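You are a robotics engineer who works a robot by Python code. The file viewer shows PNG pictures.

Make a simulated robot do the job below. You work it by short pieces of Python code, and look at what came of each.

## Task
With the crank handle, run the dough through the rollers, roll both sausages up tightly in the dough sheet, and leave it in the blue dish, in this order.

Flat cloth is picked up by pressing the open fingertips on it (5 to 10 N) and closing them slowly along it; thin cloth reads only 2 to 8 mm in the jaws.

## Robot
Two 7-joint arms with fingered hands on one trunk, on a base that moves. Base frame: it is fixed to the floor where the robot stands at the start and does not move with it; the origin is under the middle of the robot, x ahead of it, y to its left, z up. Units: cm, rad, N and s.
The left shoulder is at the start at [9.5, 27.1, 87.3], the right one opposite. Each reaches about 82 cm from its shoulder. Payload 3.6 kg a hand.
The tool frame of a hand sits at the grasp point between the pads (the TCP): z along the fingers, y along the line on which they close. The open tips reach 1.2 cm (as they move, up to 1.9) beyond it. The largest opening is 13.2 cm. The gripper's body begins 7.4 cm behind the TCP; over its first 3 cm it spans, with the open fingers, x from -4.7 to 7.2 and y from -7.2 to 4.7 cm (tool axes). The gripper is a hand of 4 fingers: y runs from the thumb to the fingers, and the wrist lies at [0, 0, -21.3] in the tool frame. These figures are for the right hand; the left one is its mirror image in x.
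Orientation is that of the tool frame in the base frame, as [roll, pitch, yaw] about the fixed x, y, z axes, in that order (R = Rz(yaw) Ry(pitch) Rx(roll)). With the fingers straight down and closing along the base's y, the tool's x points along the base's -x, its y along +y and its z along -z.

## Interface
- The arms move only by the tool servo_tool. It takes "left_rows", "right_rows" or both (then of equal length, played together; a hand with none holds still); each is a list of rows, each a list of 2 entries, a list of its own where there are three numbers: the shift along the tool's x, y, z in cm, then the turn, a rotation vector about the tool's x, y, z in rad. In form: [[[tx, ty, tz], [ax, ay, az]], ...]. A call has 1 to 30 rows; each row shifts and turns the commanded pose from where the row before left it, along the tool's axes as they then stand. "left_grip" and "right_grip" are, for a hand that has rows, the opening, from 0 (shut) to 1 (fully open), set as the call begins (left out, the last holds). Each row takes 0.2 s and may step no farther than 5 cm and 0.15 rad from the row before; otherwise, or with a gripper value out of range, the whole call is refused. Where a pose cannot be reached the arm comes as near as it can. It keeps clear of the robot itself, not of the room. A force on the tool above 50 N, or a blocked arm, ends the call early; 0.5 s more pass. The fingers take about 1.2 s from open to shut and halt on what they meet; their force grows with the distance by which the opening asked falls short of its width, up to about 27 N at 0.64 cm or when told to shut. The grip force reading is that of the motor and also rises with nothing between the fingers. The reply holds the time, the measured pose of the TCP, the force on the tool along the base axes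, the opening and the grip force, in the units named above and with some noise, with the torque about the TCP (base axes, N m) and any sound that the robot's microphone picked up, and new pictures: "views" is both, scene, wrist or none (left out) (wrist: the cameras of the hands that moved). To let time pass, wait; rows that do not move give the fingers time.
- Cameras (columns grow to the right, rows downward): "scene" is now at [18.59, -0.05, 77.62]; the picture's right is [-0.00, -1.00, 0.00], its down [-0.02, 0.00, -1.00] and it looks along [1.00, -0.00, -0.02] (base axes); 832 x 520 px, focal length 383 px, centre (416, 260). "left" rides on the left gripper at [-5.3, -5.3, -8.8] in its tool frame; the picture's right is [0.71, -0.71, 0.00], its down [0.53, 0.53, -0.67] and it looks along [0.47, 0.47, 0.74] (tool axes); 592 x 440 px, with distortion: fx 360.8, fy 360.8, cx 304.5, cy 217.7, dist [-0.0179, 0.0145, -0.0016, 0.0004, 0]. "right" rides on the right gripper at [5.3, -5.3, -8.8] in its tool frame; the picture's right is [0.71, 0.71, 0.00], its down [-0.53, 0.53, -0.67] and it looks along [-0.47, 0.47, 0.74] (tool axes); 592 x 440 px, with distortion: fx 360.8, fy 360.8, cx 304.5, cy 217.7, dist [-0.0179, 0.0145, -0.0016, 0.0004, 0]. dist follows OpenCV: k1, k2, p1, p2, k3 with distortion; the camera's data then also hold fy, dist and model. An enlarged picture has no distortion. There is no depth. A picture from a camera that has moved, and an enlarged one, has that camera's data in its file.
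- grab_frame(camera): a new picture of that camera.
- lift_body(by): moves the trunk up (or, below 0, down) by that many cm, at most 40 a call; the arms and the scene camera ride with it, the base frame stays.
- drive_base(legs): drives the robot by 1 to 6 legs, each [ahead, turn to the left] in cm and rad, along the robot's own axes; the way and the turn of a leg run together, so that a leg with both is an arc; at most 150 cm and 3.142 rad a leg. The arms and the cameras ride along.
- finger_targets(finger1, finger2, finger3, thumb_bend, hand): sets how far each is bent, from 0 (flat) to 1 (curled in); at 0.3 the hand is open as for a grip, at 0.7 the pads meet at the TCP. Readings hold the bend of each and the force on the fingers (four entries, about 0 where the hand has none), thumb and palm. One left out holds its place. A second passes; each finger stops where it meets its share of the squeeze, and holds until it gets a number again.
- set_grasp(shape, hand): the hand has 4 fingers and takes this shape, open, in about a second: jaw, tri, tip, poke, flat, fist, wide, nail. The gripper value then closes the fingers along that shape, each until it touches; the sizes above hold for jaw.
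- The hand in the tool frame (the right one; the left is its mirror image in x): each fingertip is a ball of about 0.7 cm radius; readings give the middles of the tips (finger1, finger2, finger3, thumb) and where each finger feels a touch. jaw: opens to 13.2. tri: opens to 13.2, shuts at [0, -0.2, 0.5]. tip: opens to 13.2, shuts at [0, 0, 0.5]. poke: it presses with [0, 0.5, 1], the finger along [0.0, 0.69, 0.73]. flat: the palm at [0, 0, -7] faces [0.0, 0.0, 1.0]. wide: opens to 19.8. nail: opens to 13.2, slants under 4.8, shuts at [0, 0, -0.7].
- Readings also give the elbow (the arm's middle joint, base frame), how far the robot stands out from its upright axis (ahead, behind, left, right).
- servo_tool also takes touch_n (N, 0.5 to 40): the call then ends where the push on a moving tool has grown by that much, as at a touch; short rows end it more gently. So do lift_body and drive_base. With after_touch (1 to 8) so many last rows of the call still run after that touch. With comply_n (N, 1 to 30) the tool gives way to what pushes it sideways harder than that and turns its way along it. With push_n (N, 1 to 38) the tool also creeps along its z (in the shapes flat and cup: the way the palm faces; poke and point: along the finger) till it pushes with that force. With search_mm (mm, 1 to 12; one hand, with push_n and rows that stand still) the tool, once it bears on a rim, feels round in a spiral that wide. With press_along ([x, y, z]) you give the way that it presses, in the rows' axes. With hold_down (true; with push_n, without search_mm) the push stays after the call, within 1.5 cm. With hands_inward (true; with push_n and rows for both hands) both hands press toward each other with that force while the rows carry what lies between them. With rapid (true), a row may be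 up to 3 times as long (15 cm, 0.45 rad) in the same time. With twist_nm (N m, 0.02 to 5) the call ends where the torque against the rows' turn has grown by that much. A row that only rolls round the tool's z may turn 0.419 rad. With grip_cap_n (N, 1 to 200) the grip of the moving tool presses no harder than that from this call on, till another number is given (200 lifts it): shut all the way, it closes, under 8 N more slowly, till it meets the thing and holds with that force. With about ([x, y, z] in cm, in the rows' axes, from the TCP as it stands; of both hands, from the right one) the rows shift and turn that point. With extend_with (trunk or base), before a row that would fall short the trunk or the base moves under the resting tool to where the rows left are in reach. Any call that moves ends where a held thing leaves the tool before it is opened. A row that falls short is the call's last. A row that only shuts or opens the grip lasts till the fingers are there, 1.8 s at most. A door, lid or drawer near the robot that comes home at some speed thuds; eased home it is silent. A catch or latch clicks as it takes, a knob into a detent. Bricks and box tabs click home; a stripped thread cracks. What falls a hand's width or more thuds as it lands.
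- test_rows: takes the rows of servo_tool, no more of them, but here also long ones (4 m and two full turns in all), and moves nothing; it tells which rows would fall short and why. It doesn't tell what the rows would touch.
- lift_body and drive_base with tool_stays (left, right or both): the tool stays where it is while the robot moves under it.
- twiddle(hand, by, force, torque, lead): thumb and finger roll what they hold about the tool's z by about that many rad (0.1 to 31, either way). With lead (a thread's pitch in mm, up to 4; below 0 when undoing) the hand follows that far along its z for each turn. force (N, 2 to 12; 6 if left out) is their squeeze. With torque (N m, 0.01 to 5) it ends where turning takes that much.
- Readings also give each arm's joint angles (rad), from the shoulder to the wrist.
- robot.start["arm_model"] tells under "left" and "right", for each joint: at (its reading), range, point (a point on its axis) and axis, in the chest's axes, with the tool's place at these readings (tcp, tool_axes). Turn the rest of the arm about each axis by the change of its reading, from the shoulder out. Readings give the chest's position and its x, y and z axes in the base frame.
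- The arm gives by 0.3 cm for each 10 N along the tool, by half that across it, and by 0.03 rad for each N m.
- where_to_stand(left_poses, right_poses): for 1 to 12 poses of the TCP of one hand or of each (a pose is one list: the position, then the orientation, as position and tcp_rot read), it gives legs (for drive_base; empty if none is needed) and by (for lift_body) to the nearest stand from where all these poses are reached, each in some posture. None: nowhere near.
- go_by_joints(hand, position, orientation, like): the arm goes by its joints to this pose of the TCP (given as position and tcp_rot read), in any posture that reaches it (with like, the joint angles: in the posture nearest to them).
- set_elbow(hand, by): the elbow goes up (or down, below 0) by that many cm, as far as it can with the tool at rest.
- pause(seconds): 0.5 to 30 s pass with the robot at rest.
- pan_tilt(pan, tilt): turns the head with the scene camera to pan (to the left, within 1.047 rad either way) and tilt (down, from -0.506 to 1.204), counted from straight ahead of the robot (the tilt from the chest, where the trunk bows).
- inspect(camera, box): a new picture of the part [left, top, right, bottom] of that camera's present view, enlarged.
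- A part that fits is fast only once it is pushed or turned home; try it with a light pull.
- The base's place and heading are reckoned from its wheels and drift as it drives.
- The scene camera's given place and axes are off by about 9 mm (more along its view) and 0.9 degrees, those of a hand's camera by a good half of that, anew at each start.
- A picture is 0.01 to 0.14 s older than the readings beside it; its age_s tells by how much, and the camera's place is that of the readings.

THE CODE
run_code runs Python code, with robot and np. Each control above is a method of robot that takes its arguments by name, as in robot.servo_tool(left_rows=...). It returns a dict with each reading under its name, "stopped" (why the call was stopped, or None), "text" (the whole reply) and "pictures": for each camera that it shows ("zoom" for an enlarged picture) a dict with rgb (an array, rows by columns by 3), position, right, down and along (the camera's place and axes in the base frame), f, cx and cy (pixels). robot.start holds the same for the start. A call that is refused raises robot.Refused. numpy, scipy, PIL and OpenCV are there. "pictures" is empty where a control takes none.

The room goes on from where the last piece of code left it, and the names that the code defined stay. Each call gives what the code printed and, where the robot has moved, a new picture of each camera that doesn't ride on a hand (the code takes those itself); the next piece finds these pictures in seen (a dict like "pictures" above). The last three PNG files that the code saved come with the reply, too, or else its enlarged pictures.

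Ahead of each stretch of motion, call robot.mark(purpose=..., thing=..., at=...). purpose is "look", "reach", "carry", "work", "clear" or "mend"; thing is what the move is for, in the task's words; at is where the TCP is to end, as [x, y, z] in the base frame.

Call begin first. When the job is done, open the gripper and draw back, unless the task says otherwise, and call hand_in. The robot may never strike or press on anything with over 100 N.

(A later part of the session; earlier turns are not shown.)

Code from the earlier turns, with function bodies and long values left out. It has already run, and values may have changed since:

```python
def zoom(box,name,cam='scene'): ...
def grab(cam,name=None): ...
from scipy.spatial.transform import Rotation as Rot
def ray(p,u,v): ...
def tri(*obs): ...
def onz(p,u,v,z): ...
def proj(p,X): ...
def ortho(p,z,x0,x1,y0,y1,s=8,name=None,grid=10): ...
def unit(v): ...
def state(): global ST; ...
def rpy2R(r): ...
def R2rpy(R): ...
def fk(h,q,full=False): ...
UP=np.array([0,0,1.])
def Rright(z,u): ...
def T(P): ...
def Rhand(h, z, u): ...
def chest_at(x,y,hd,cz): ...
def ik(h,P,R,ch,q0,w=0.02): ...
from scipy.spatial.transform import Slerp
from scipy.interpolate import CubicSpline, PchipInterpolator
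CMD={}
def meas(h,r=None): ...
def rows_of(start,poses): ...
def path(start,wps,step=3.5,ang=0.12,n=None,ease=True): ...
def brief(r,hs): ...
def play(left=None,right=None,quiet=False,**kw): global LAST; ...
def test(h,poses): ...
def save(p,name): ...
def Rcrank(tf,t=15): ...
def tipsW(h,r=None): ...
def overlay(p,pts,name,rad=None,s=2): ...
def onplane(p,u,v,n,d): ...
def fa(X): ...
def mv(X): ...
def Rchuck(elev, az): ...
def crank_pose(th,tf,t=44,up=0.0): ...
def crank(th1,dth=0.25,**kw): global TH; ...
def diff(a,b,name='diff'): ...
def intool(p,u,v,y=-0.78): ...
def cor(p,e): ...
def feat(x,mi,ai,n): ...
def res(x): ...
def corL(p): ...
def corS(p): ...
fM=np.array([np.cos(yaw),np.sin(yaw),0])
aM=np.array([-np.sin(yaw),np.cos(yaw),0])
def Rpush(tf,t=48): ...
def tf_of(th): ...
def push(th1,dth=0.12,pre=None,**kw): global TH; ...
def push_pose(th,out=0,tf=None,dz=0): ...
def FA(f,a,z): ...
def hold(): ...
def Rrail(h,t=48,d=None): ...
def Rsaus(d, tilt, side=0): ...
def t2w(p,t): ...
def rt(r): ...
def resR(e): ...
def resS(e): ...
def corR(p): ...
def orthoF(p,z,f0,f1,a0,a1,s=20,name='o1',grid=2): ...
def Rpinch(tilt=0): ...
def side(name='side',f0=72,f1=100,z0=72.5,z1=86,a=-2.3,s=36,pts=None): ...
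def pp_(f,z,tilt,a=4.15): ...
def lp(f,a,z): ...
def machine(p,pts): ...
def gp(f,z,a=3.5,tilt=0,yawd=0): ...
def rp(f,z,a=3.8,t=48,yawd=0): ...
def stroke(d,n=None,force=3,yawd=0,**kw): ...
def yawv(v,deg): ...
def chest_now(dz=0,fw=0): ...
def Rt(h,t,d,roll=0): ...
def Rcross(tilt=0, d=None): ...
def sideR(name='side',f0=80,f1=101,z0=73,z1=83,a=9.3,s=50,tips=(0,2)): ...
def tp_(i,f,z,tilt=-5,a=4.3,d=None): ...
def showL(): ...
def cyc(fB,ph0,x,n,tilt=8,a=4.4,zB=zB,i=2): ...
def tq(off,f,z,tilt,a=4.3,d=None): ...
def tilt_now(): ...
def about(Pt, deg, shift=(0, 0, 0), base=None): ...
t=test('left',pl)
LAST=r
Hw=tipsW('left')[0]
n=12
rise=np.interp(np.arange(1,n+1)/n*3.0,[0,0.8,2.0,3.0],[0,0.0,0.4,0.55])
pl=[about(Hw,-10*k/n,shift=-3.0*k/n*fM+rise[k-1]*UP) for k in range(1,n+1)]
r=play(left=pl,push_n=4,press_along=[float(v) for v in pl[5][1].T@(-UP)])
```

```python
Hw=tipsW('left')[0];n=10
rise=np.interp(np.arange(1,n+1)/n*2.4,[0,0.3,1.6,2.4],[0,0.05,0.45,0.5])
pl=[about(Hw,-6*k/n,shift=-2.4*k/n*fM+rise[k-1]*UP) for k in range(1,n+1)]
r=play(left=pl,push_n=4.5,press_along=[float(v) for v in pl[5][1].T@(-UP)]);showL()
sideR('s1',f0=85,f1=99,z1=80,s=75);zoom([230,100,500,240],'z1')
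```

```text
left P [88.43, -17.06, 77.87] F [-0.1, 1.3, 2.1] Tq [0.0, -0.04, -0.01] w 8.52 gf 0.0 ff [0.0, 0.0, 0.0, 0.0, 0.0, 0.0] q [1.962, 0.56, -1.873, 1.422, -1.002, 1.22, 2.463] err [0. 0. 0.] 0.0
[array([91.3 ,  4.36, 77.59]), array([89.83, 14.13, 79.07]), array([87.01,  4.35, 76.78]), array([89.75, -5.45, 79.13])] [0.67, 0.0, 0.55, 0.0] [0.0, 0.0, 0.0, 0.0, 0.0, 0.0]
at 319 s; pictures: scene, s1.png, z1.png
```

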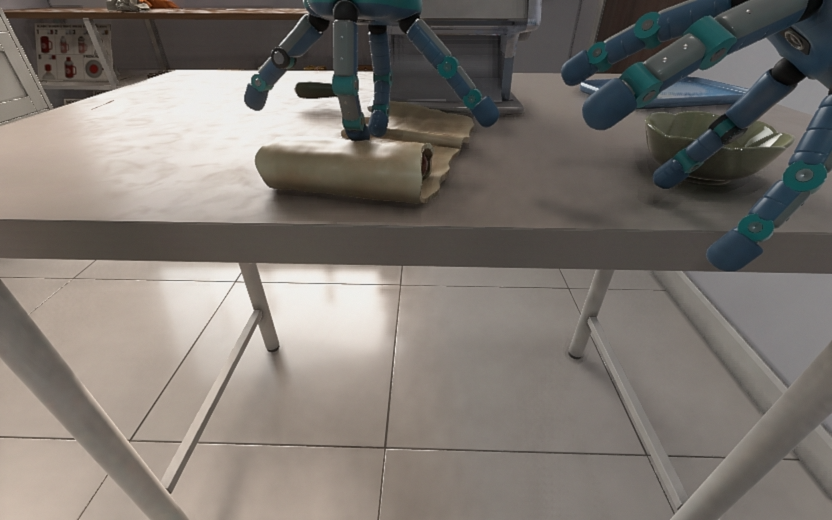

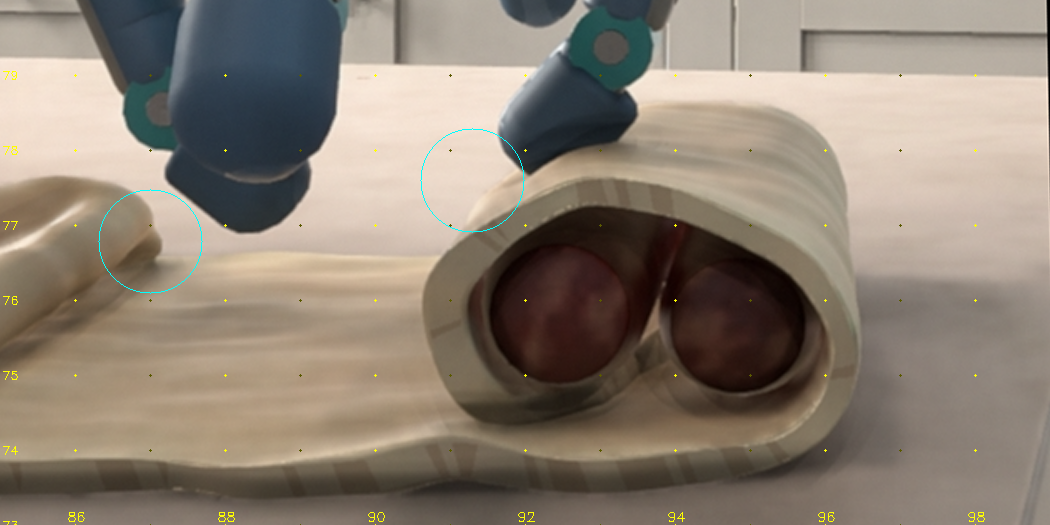

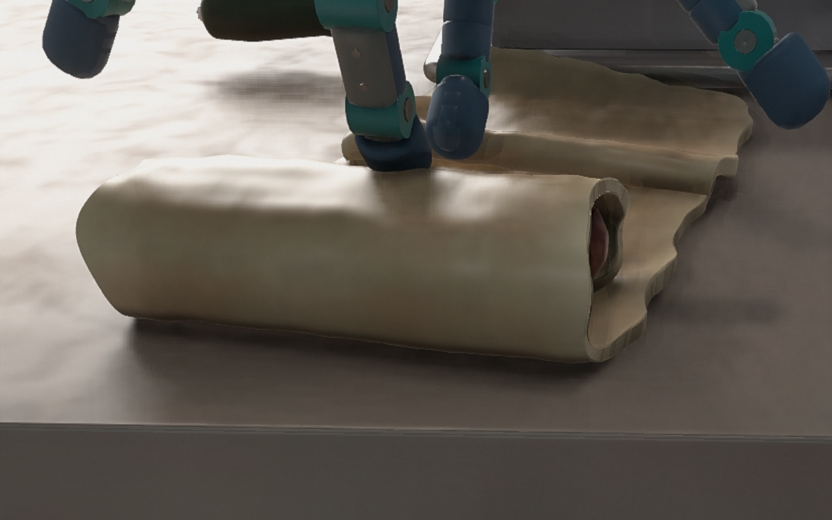

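```python
def gL(C,yawd=0,tilt=0):
    # left 4-finger pose; C = middle between the tips; yawd = turn of the lane from -fM
    b=yawv(fM,yawd);t=np.radians(tilt)
    R=Rhand('left',-UP*np.cos(t)+b*np.sin(t),-yawv(aM,yawd));return np.array(C,float)-0.5*R[:,2],R
CMD['left']=meas('left')
P,R=CMD['left'];G0=gL(FA(93.45,3.7,80.3),-2)
sl=Slerp([0,1],Rot.from_matrix([R,G0[1]]))
pl=path(CMD['left'],[(P+[0.2,0,2.2],sl(0.1).as_matrix()),(FA(92.3,3.9,81.2),sl(0.7).as_matrix()),G0],n=9)
robot.mark(purpose='reach',thing='roll',at=[float(v) for v in gL(FA(93.45,3.7,75.7),-2)[0]])
r=play(left=pl[:2],quiet=True) if False else None
t=test('left',pl);print(t[:60])
r=play(left=pl,left_grip=0.85);showL();print(r['left_fingertips'])
sideR('s1',f0=85,f1=101,z1=82,s=60,tips=(1,2))
```

```text
every row is in reach
left fingertips at the last pose, as n
left P [91.81, -18.57, 80.62] F [-0.1, 0.3, -0.8] Tq [-0.01, -0.01, 0.04] w 11.26 gf 0.0 ff [0.0, 0.1, 0.1, 0.0, 0.1, 0.1] q [1.998, 0.735, -1.78, 1.775, -1.229, 1.148, 1.913] err [ 0.14 -0.06 -0.18] 0.008
[array([97.93, -0.94, 80.12]), array([98.25,  7.94, 80.19]), array([89.33,  8.28, 80.13]), array([88.96, -0.6 , 79.92])] [0.36, 0.36, 0.36, 0.36] [0.0, 0.1, 0.1, 0.0, 0.1, 0.1]
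[[-6.33, 0.03, 0.46], [-0.05, 6.31, 0.45], [6.28, 0.01, 0.53], [0.02, -6.31, 0.68]]
at 321 s; pictures: scene, s1.png
```

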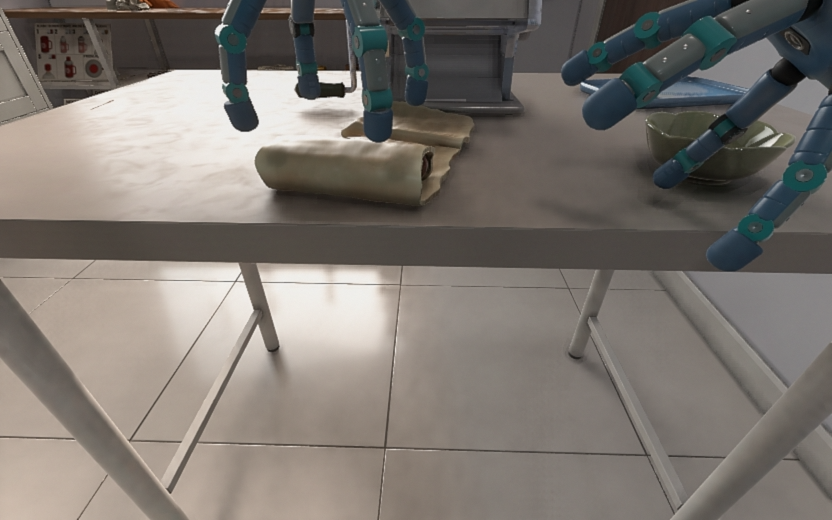

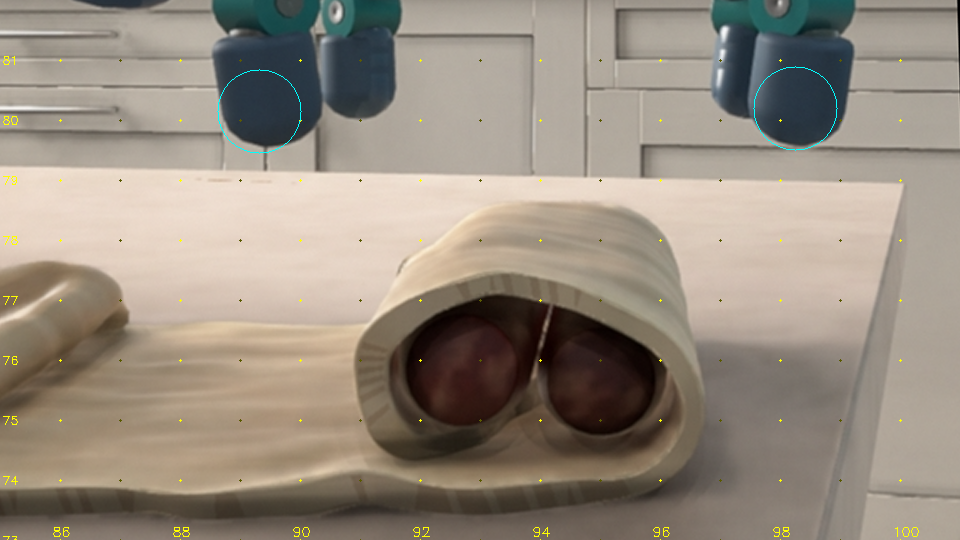

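```python
g1=gL(FA(93.0,3.7,78.0),-3);g2=gL(FA(93.0,3.7,75.8),-3);g3=gL(FA(94.7,3.7,75.8),-3)
pl=path(CMD['left'],[g1,g2],n=5,ease=False)+path(g2,[g3],n=5,ease=False)
r=play(left=pl,grip_cap_n=5);showL()
sideR('s0',f0=85,f1=101,z1=81,s=60,tips=(1,2))
r=play(left=[g3]*5,left_grip=0.3);showL()
sideR('s1',f0=85,f1=101,z1=81,s=60,tips=(1,2))
```

```text
left P [92.83, -18.68, 76.15] F [-0.6, -0.4, 0.4] Tq [-0.02, 0.02, 0.04] w 11.25 gf 0.1 ff [0.0, 0.0, 0.1, 0.0, 0.0, 0.0] q [1.936, 0.703, -1.824, 1.817, -1.321, 1.07, 1.967] err [-0.06  0.12 -0.15] 0.007
[array([98.87, -0.88, 75.66]), array([99.34,  7.99, 75.73]), array([90.42,  8.49, 75.65]), array([90.  , -0.43, 75.58])] [0.36, 0.36, 0.36, 0.36] [0.0, 0.0, 0.1, 0.0, 0.0, 0.0]
left P [92.86, -18.65, 76.14] F [-1.0, 1.3, -0.3] Tq [0.03, 0.0, 0.04] w 7.65 gf 5.0 ff [0.0, 0.1, 0.0, 0.0, 0.0, 0.1] q [1.934, 0.703, -1.824, 1.817, -1.319, 1.07, 1.967] err [-0.03  0.15 -0.16] 0.011
[array([97.42,  0.81, 75.55]), array([97.68,  6.53, 75.64]), array([91.51,  7.34, 75.68]), array([91.07,  0.76, 75.5 ])] [0.5, 0.49, 0.46, 0.46] [0.0, 0.1, 0.0, 0.0, 0.0, 0.1]
at 325 s; pictures: scene, s0.png, s1.png
```

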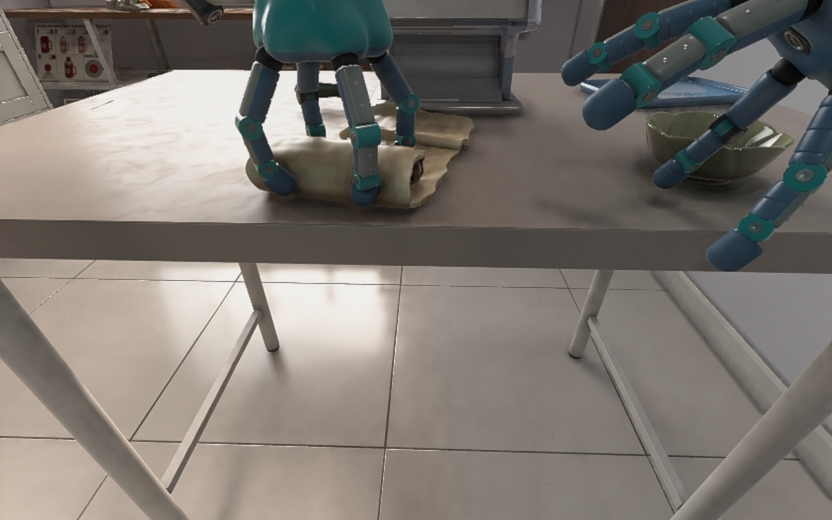

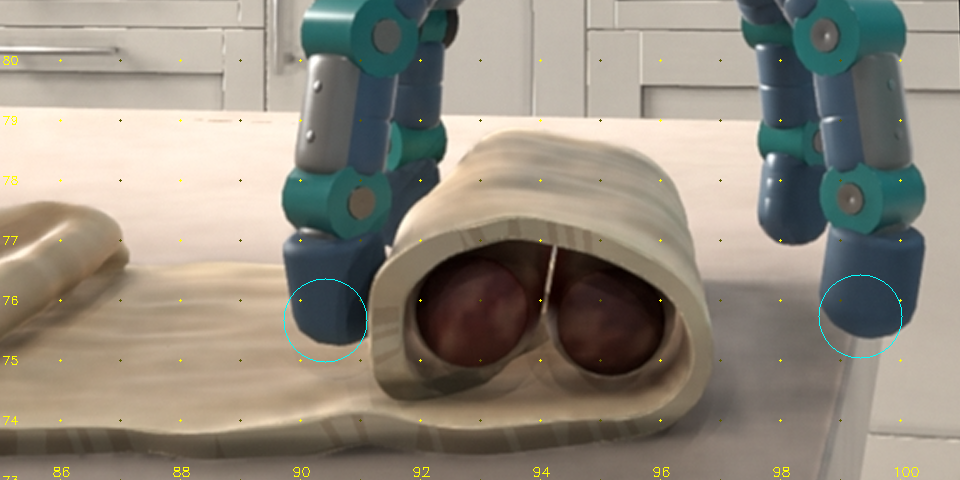

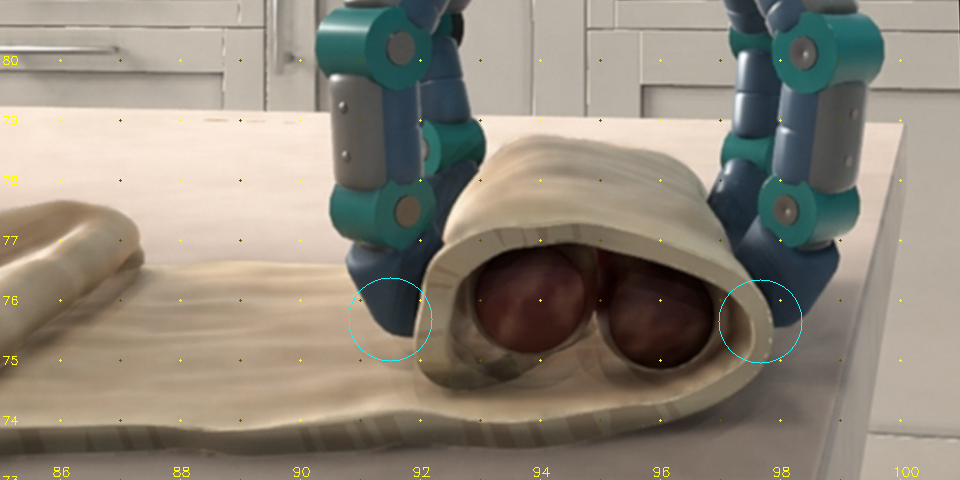

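```python
C0=FA(94.7,3.7,75.8)
key=np.array([C0[:2],[91.5,-24.5],[90.3,-30.5],[89.7,-37.5]])
dd=np.r_[0,np.cumsum(np.linalg.norm(np.diff(key,axis=0),axis=1))];sp=PchipInterpolator(dd,key)
piv=C0[:2]-16*fM[:2];res_=[]
ss=np.linspace(0,dd[-1],300)
for s_ in ss:
    c=sp(s_);u=unit(piv-c);piv=c+16*u
    res_.append(np.degrees(np.arctan2(u[1],u[0]))-np.degrees(np.arctan2(-fM[1],-fM[0])))
n=26;u_=np.arange(1,n+1)/n;u_=u_-0.15*np.sin(2*np.pi*u_)/(2*np.pi)*3
pl=[gL([*sp(x*dd[-1]),75.8],-3*(1-x)+float(np.interp(x*dd[-1],ss,res_))) for x in u_]
print(res_[-1],piv,u)
zR=unit(np.array([-0.75,-0.66,0]))*np.sin(np.radians(25))-UP*np.cos(np.radians(25))
RpinR=Rhand('right',zR,[0.5,0.86,0])
CMD['right']=meas('right')
pr=path(CMD['right'],[(np.array([95,-5,81.5]),Slerp([0,1],Rot.from_matrix([CMD['right'][1],RpinR]))(0.5).as_matrix()),(np.array([89.5,-14,81.]),RpinR)],n=n)
tl=test('left',pl);tr=test('right',pr);print(tl[:40],tr[:40],min(np.linalg.norm(a[0]-b[0]) for a,b in zip(pl,pr)))
if tl.startswith('every') and tr.startswith('every'):
    robot.mark(purpose='carry',thing='roll with the dough sheet',at=[float(v) for v in pl[-1][0]])
    r=play(left=pl,right=pr,right_grip=0.0);print([np.round(t,1) for t in tipsW('left')])
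    ps=corS(grab('scene'));zoom([60,70,560,240],'z1');grab('left','L');grab('right','R')
```

```text
-53.073272223721474 [ 83.39 -22.8 ] [-0.39  0.92]
every row is in reach
left fingertips at every row is in reach
right fingertips a 20.390649816208484
left P [89.84, -37.48, 76.15] F [-0.8, 2.2, 4.3] Tq [0.01, 0.03, 0.04] w 7.37 gf 5.1 ff [0.0, 0.1, 0.0, 0.0, 0.1, 0.0] q [1.812, 1.218, -1.855, 1.951, -1.4, 1.114, 0.716] err [ 0.14  0.02 -0.15] 0.006
right P [89.76, -13.89, 81.05] F [-0.5, 0.3, 0.3] Tq [-0.02, -0.01, -0.01] w 0.01 gf 4.9 ff [0.0, 0.0, 0.0, 0.0, 0.0, 0.0] q [2.169, 0.499, -1.939, 1.751, 1.663, -0.632, -0.272] err [0.26 0.11 0.05] 0.004
[array([ 88.4, -41. ,  75.6]), array([ 93.6, -39. ,  75.6]), array([ 91.5, -33.3,  75.7]), array([ 85.5, -35.6,  75.5])]
at 331 s; pictures: scene, z1.png, L.png, R.png
```

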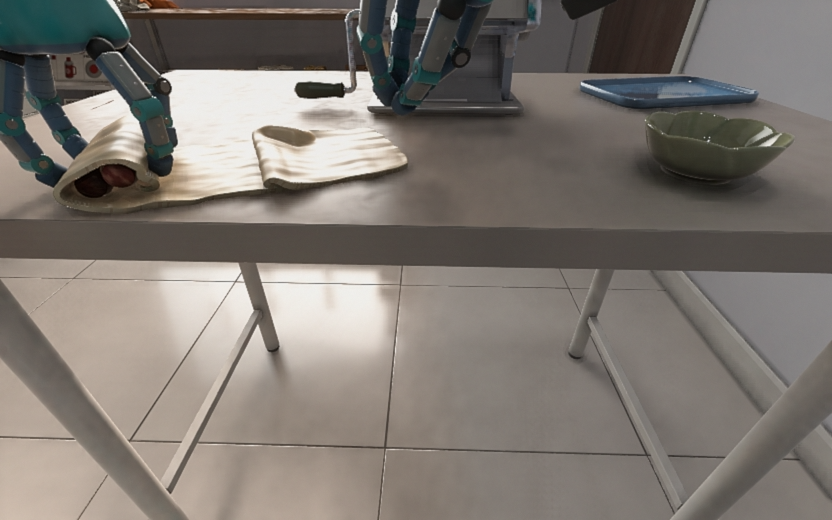

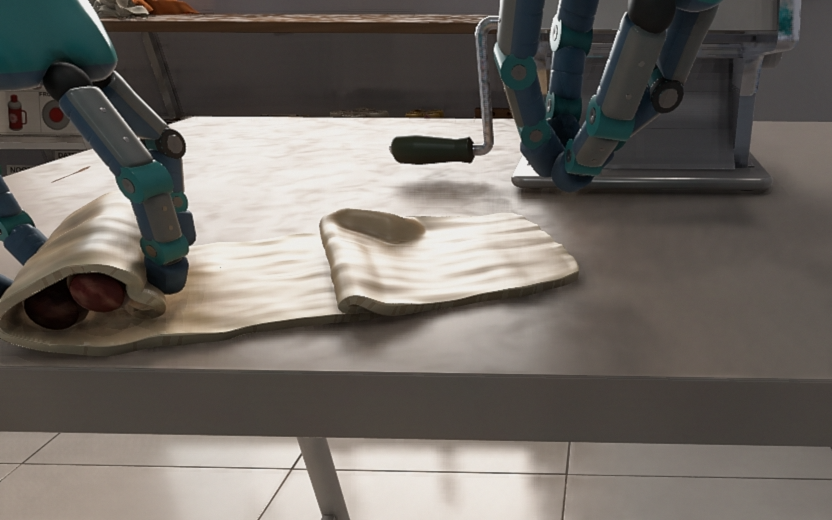

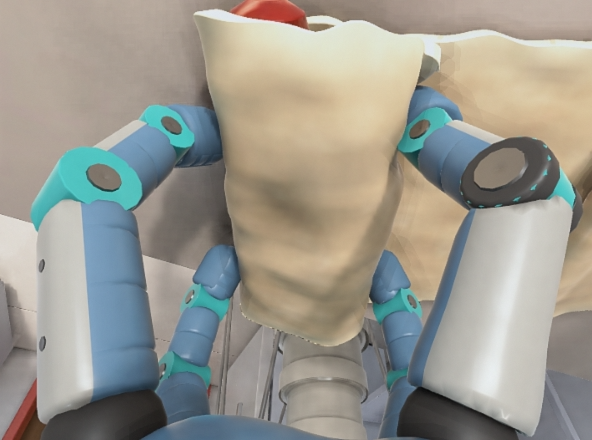

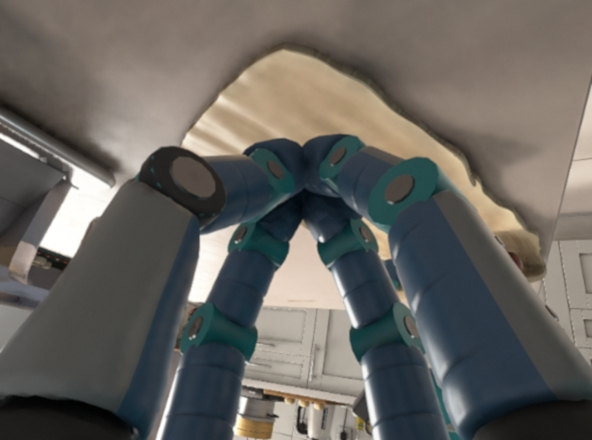

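```python
zr_=corS(zoom([30,105,200,225],'z1'))
zt=corS(zoom([40,95,440,225],'z2'))
im=ortho(zt,74.4,72,100,-46,-8,s=26,name='o1',grid=2)
```

```text
at 331 s; pictures: z1.png, z2.png, o1.png
```

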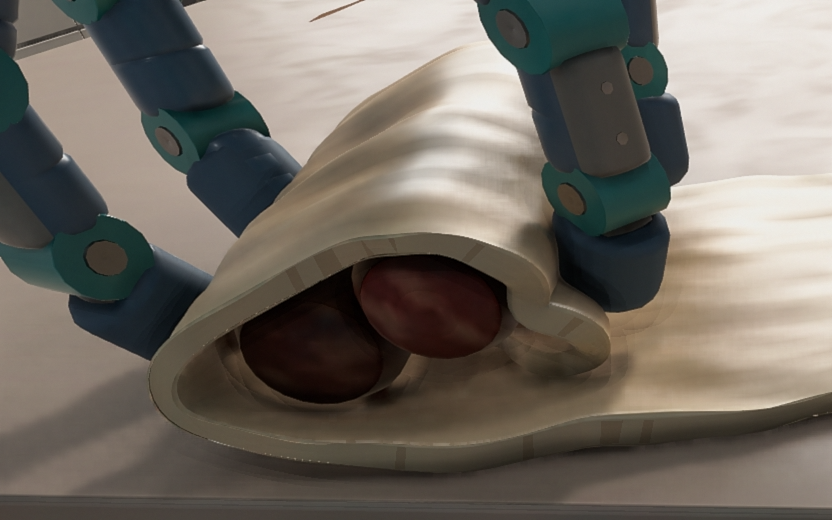

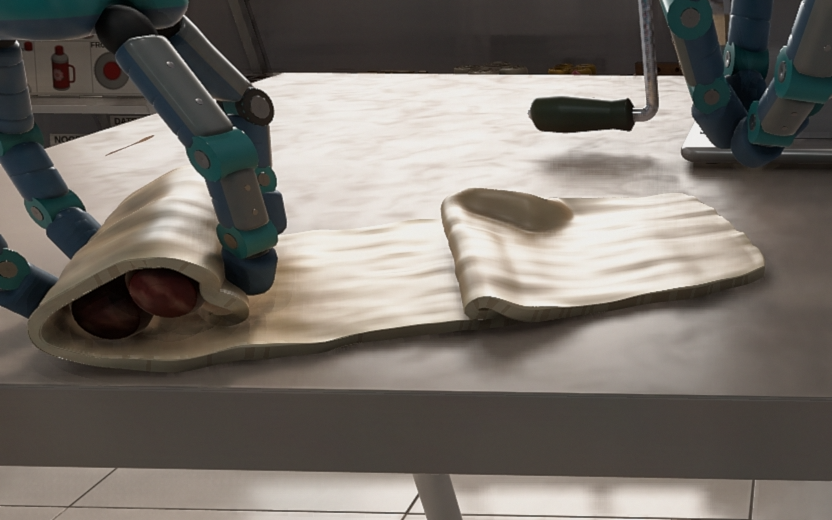

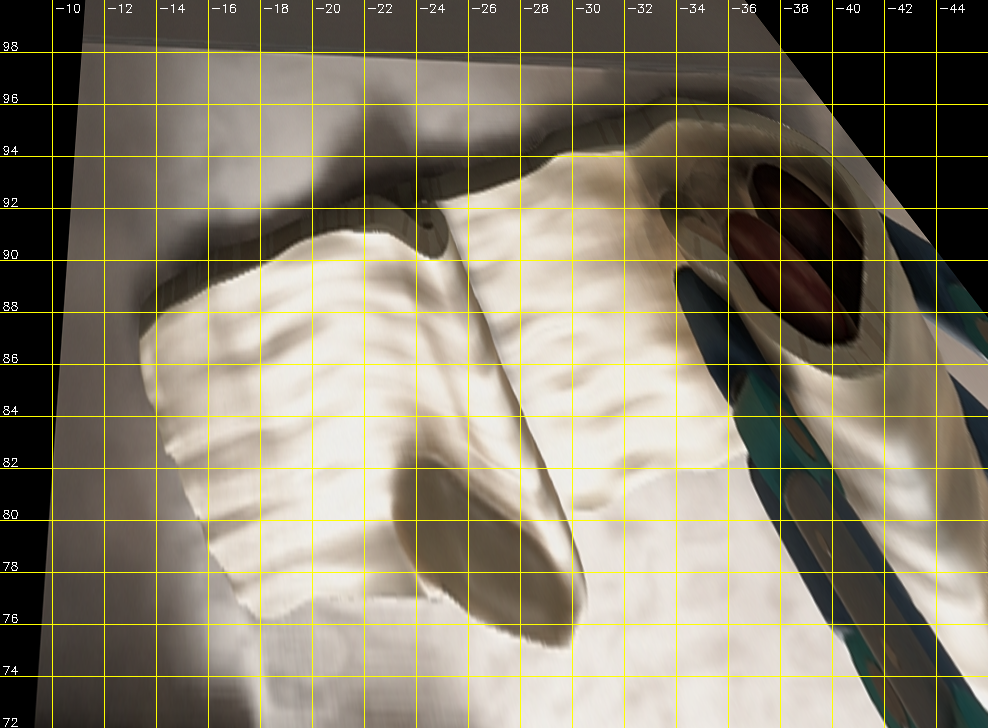

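```python
CMD['right']=meas('right')
PIN=np.array([84.4,-18.8,75.9])
pr=path(CMD['right'],[(PIN+[1.5,1.3,2.2],RpinR),(PIN,RpinR)],n=7)
print(test('right',pr)[:260])
robot.mark(purpose='reach',thing='tail of the dough sheet',at=[float(v) for v in PIN])
r=play(right=pr)
r=play(right=[CMD['right']]*3,push_n=7,press_along=[float(v) for v in RpinR.T@(-UP)]);print([np.round(t,2) for t in tipsW('right')])
P=CMD['right'][0];Rr_=CMD['right'][1]
pr=path(CMD['right'],[(np.array([87.3,-16.6,P[2]]),Rot.from_euler('z',-0.15).as_matrix()@Rr_),(np.array([89.1,-13.0,P[2]]),Rot.from_euler('z',-0.3).as_matrix()@Rr_)],n=14)
pl=path(CMD['left'],[gL([89.7,-37.5,75.8],-66),gL([89.7,-37.5,75.8],-74)],n=14)
tl=test('left',pl);tr=test('right',pr);print(tl[:30],tr[:30])
if tl.startswith('every') and tr.startswith('every') and 4<r['right_contact_force'][2]<12:
    robot.mark(purpose='work',thing='tail of the dough sheet',at=[float(v) for v in pr[-1][0]])
    r=play(left=pl,right=pr)
zr_=corS(zoom([30,105,200,225],'z1'))
zt=corS(zoom([40,95,500,225],'z2'))
```

```text
every row is in reach
right fingertips at the last pose, as now bent (base frame): [[84.5, -19.0, 75.0], [84.2, -19.7, 75.3], [83.4, -19.3, 75.5], [83.8, -18.4, 75.2]]
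right P [84.3, -18.82, 75.75] F [0.7, 0.4, 2.1] Tq [0.02, 0.0, 0.02] w 0.01 gf 4.9 ff [0.0, 0.1, 0.1, 0.0, 0.1, 0.0] q [2.002, 0.272, -1.908, 1.351, 1.751, -0.663, -0.482] err [-0.1  -0.02 -0.15] 0.004
right P [84.33, -18.67, 75.9] F [1.9, 1.5, 7.4] Tq [0.05, -0.04, -0.01] w 0.01 gf 4.9 ff [0.1, 0.0, 0.0, 0.0, 0.1, 0.0] q [2.004, 0.272, -1.911, 1.354, 1.747, -0.661, -0.466] err [0. 0. 0.] 0.0
[array([ 84.47, -18.82,  74.94]), array([ 84.24, -19.55,  75.13]), array([ 83.57, -19.06,  75.57]), array([ 83.95, -18.2 ,  75.27])]
every row is in reach
left fin every row is in reach
right fi
left P [89.87, -37.51, 76.19] F [0.5, 0.4, 3.2] Tq [0.0, -0.03, 0.14] w 7.11 gf 4.6 ff [0.1, 0.0, 0.1, 0.0, 0.1, 0.0] q [1.805, 1.22, -1.84, 1.95, -1.403, 1.129, 0.351] err [ 0.17 -0.01 -0.11] 0.005
right P [89.0, -13.33, 75.78] F [-0.2, -3.5, 5.0] Tq [-0.08, 0.0, -0.01] w 0.01 gf 5.3 ff [0.1, 0.0, 0.0, 0.0, 0.0, 0.0] q [2.182, 0.354, -2.08, 1.728, 1.449, -0.588, 0.283] err [-0.1  -0.33 -0.12] 0.013
at 337 s; pictures: scene, z1.png, z2.png
```

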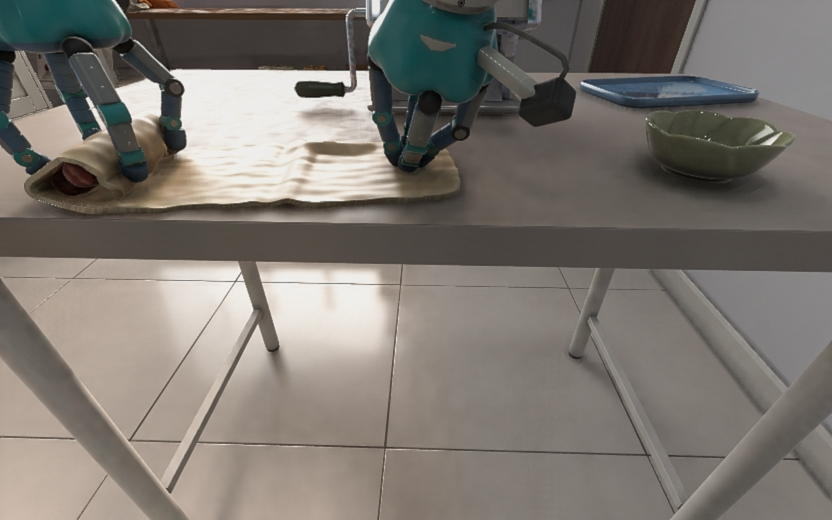

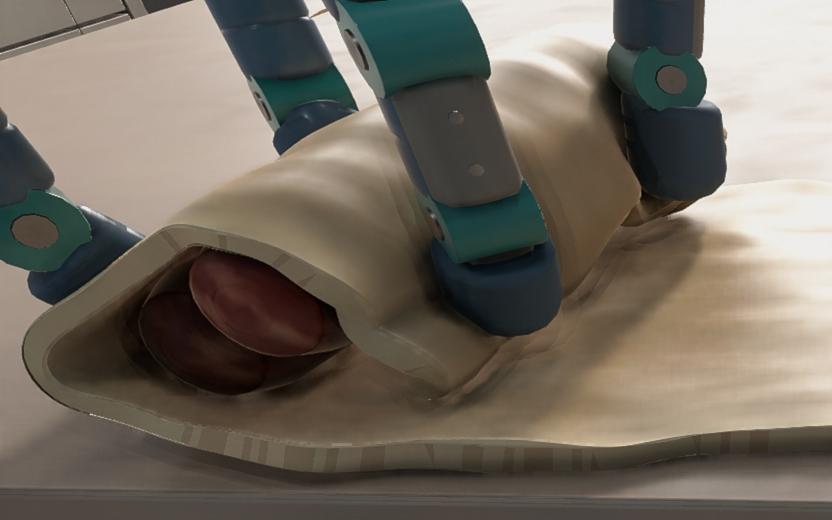

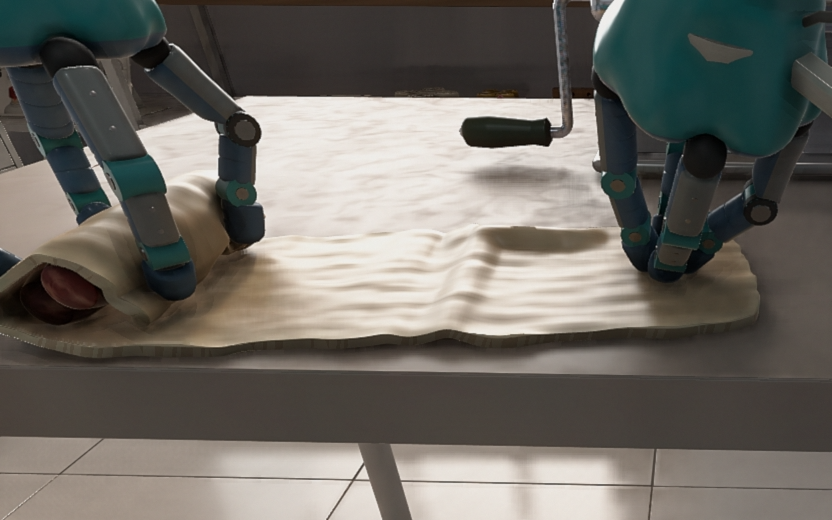

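```python
P,R=CMD['left']
robot.mark(purpose='clear',thing='roll',at=[float(v) for v in P+[0,0,4.5]])
pl=[(P+[0,0,0.25],R),(P+[0,0,0.4],R),(P+[0,0,0.5],R),(P+[0,0,0.6],R),(P+[0,0,1.0],R),(P+[0,0,2.2],R),(P+[0,0,3.6],R),(P+[0,0,4.5],R)]
r=play(left=pl,left_grip=0.8)
zr_=corS(zoom([10,100,200,225],'z1'))
pL=corL(grab('left','L'))
print(pL['position'])
im=ortho(corL(robot.inspect(camera='left',box=[120,0,520,330])['pictures']['zoom']),76.0,80,99,-44,-28,s=45,name='o1',grid=2)
```

```text
left P [89.81, -37.32, 80.6] F [0.2, 0.1, 0.2] Tq [0.02, 0.01, 0.01] w 10.52 gf 0.0 ff [0.1, 0.0, 0.0, 0.0, 0.0, 0.0] q [1.871, 1.253, -1.803, 1.953, -1.328, 1.208, 0.323] err [ 0.11  0.18 -0.2 ] 0.007
[ 81.58 -37.17  89.66]
at 339 s; pictures: scene, z1.png, L.png, o1.png
```

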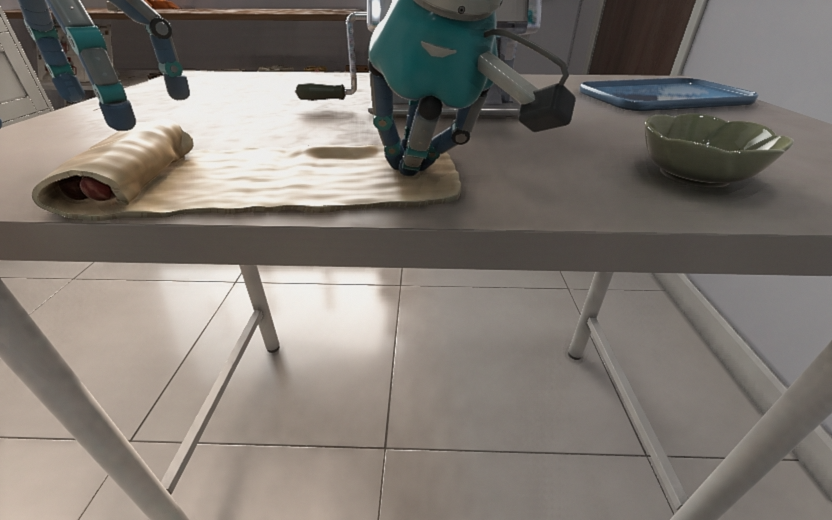

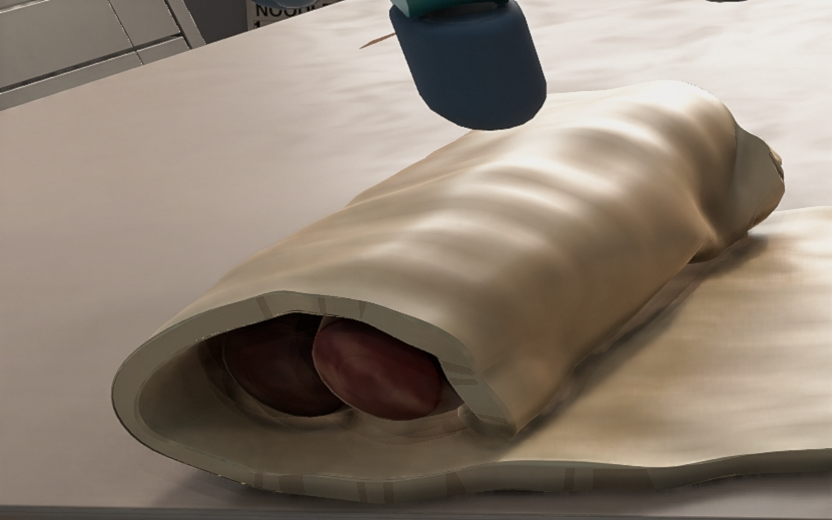

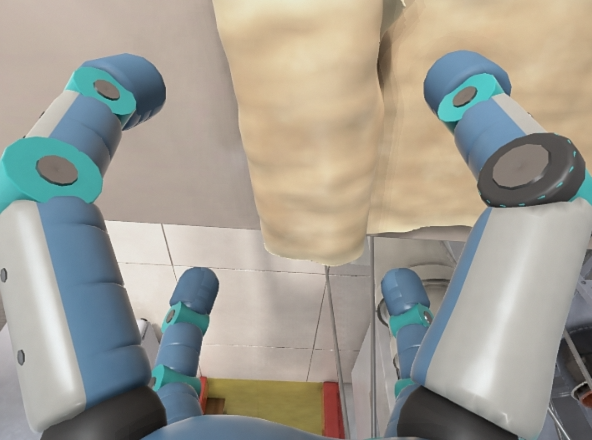

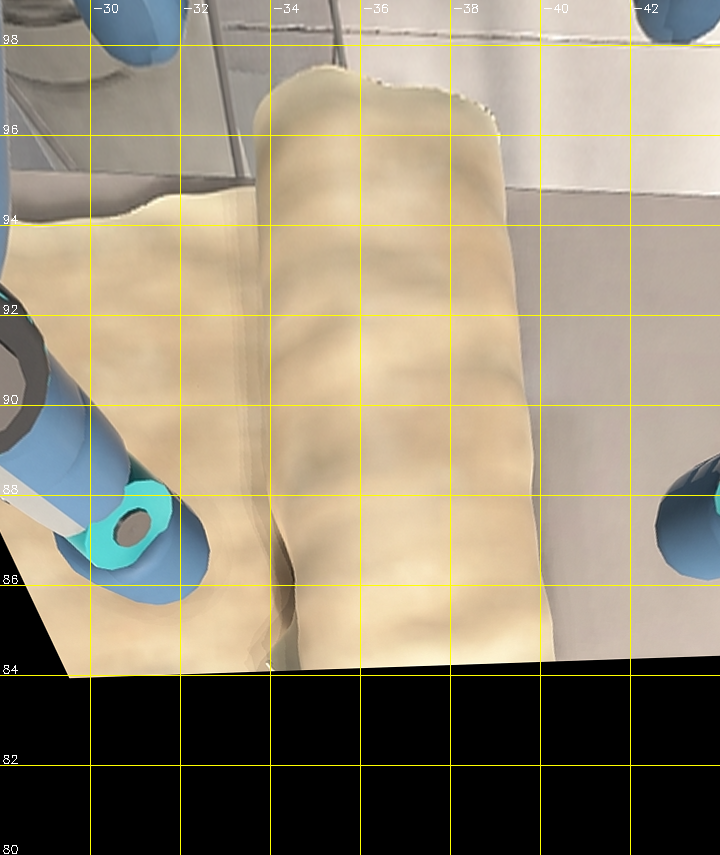

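```python
zt=corS(zoom([10,100,490,235],'z2'))
im=ortho(zt,74.35,76,100,-44,-6,s=28,name='o1',grid=2)
for X in tipsW('right')[:1]+tipsW('left'): print(np.round(X,2),np.round(proj(zt,X)))
```

```text
[ 89.04 -13.4   74.83] [688. 263.]
[ 85.75 -41.73  80.07] [109. 139.]
[ 94.12 -41.38  80.12] [-35. 190.]
[ 93.86 -32.89  80.14] [191. 186.]
[ 85.4  -33.21  80.07] [288. 137.]
at 339 s; pictures: z2.png, o1.png
```

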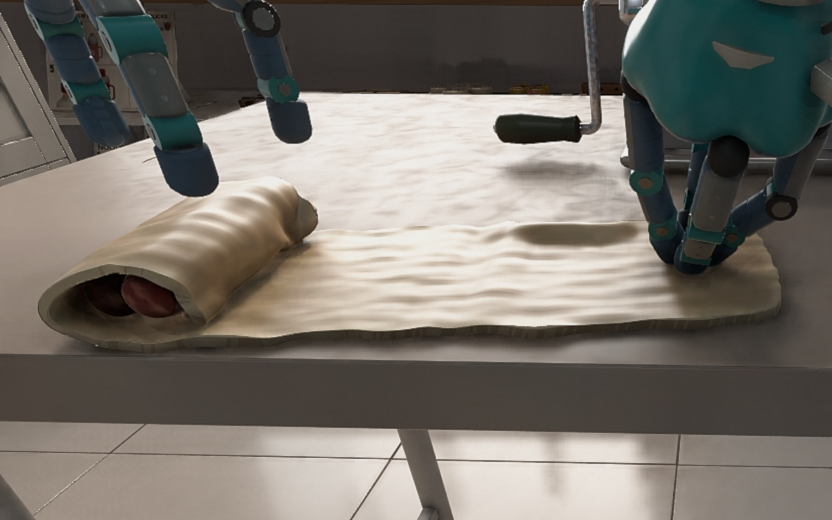

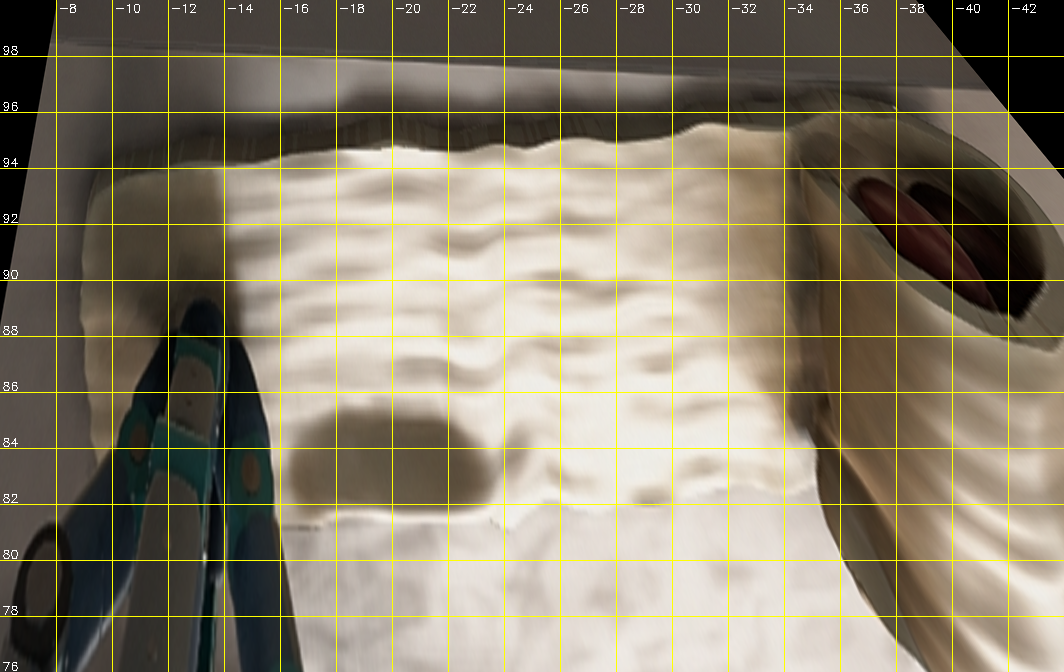

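```python
dL=unit([-0.075,1,0]);nL=np.cross(dL,UP);OL=np.array([89.25,-36.8,0])
def SL(s,z,x=0): return OL+s*dL+x*nL+z*UP
def sl_(X): X=np.array(X)-OL;return np.array([X@dL,X@nL,X[2]])
def showS(): print([np.round(sl_(t),2) for t in tipsW('left')],LAST['left_bend'])
CMD['left']=meas('left');CMD['right']=meas('right')
P,R=CMD['right']
pr=path(CMD['right'],[(P+[0.1,0.3,2.5],R),(np.array([90,-2,84.]),R),(np.array([91,8,87.]),R)],n=10)
a1=gL(SL(-1.5,79.8),-72);a2=gL(SL(-1.9,77.75),-72)
pl=path(CMD['left'],[a1],n=7,ease=False)+path(a1,[a2],n=3,ease=False)
tl=test('left',pl);tr=test('right',pr);print(tl[:30],tr[:30])
if tl.startswith('every') and tr.startswith('every'):
    robot.mark(purpose='reach',thing='roll',at=[float(v) for v in a2[0]])
    r=play(left=pl,right=pr,left_grip=0.344,grip_cap_n=200);showS()
    zr_=corS(zoom([10,100,230,235],'z1'))
```

```text
every row is in reach
left fin every row is in reach
right fi
left P [89.21, -38.8, 78.42] F [0.1, -0.5, 0.7] Tq [0.02, 0.02, 0.02] w 4.62 gf 0.0 ff [0.0, 0.0, 0.0, 0.1, 0.1, 0.0] q [1.854, 1.264, -1.855, 1.936, -1.353, 1.154, 0.325] err [-0.18 -0.11  0.17] 0.002
right P [90.85, 7.81, 86.81] F [0.1, -0.9, 0.0] Tq [0.01, -0.03, -0.01] w 0.01 gf 27.6 ff [0.0, 0.1, 0.0, 0.0, 0.1, 0.1] q [2.335, 1.115, -2.176, 2.11, 1.663, -0.663, -0.307] err [-0.15 -0.19 -0.19] 0.007
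[array([-4.07, -2.22, 77.92]), array([-3.97,  1.82, 77.89]), array([ 0.08,  1.88, 77.89]), array([-0.01, -2.22, 77.9 ])] [0.56, 0.57, 0.56, 0.56]
at 342 s; pictures: scene, z1.png
```

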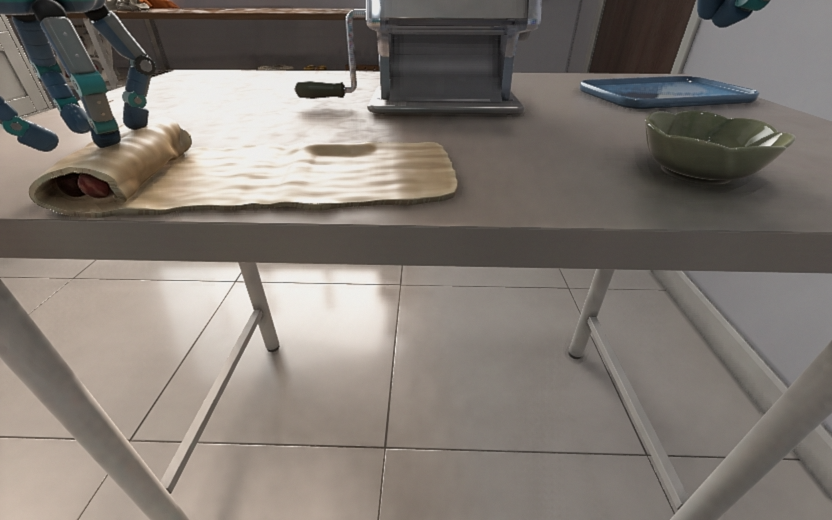

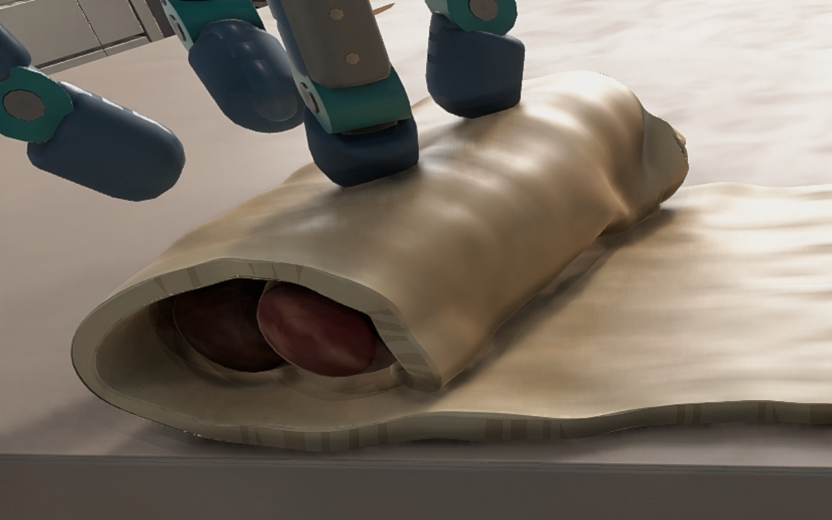

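```python
def roll(d,n,force=4.5,rise=0,dx=0,pre=0,**kw):
    P,R=CMD['left']
    pl=[(P,R)]*pre+[(P+d*k/n*dL+rise*k/n*UP+dx*k/n*nL,R) for k in range(1,n+1)]
    robot.mark(purpose='work',thing='roll',at=[float(v) for v in pl[-1][0]])
    r=play(left=pl,push_n=force,press_along=[float(v) for v in R.T@(-UP)],**kw);showS();return r
r=roll(5,16,pre=2,rise=0.2)
zr_=corS(zoom([30,100,250,235],'z1'))
```

```text
left P [88.83, -33.87, 78.38] F [0.4, -1.4, 5.0] Tq [-0.06, -0.02, -0.04] w 4.39 gf 0.1 ff [0.0, 0.0, 0.0, 0.1, 0.0, 0.1] q [1.859, 1.126, -1.82, 1.89, -1.344, 1.162, 0.424] err [0. 0. 0.] 0.0
[array([ 0.88, -2.23, 77.88]), array([ 0.97,  1.81, 77.85]), array([ 5.11,  1.97, 77.74]), array([ 5.08, -2.35, 77.77])] [0.56, 0.56, 0.56, 0.57]
at 346 s; pictures: scene, z1.png
```

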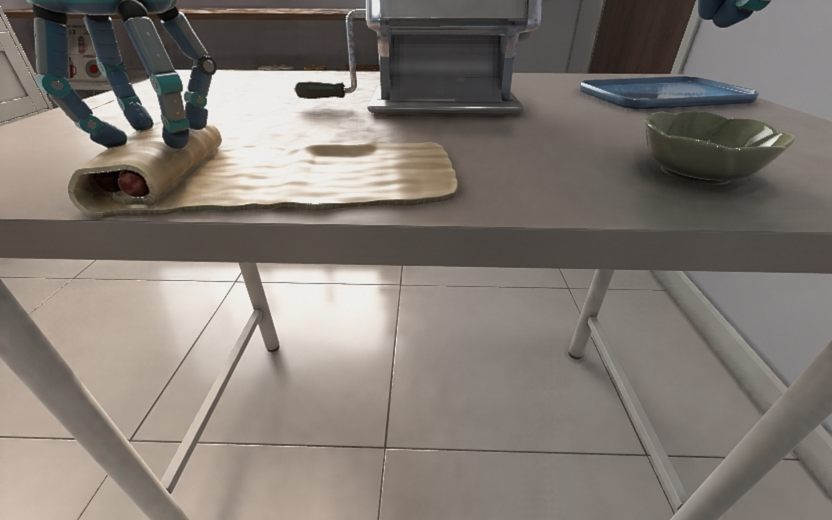

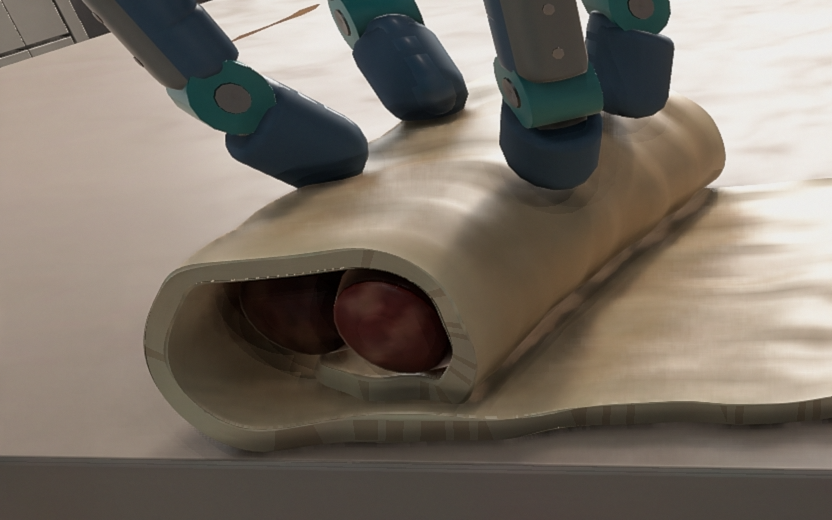

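```python
r=roll(7,18,rise=0.0)
zr_=corS(zoom([70,100,290,235],'z1'))
```

```text
left P [88.22, -27.02, 78.34] F [0.0, -1.1, 3.1] Tq [-0.11, -0.04, -0.02] w 4.35 gf 0.1 ff [0.1, 0.0, 0.1, 0.0, 0.1, 0.0] q [1.869, 0.93, -1.772, 1.791, -1.319, 1.18, 0.527] err [0. 0. 0.] 0.0
[array([ 7.66, -2.39, 77.84]), array([ 7.78,  1.74, 77.77]), array([11.98,  1.88, 77.7 ]), array([11.96, -2.44, 77.72])] [0.56, 0.56, 0.56, 0.57]
at 350 s; pictures: scene, z1.png
```

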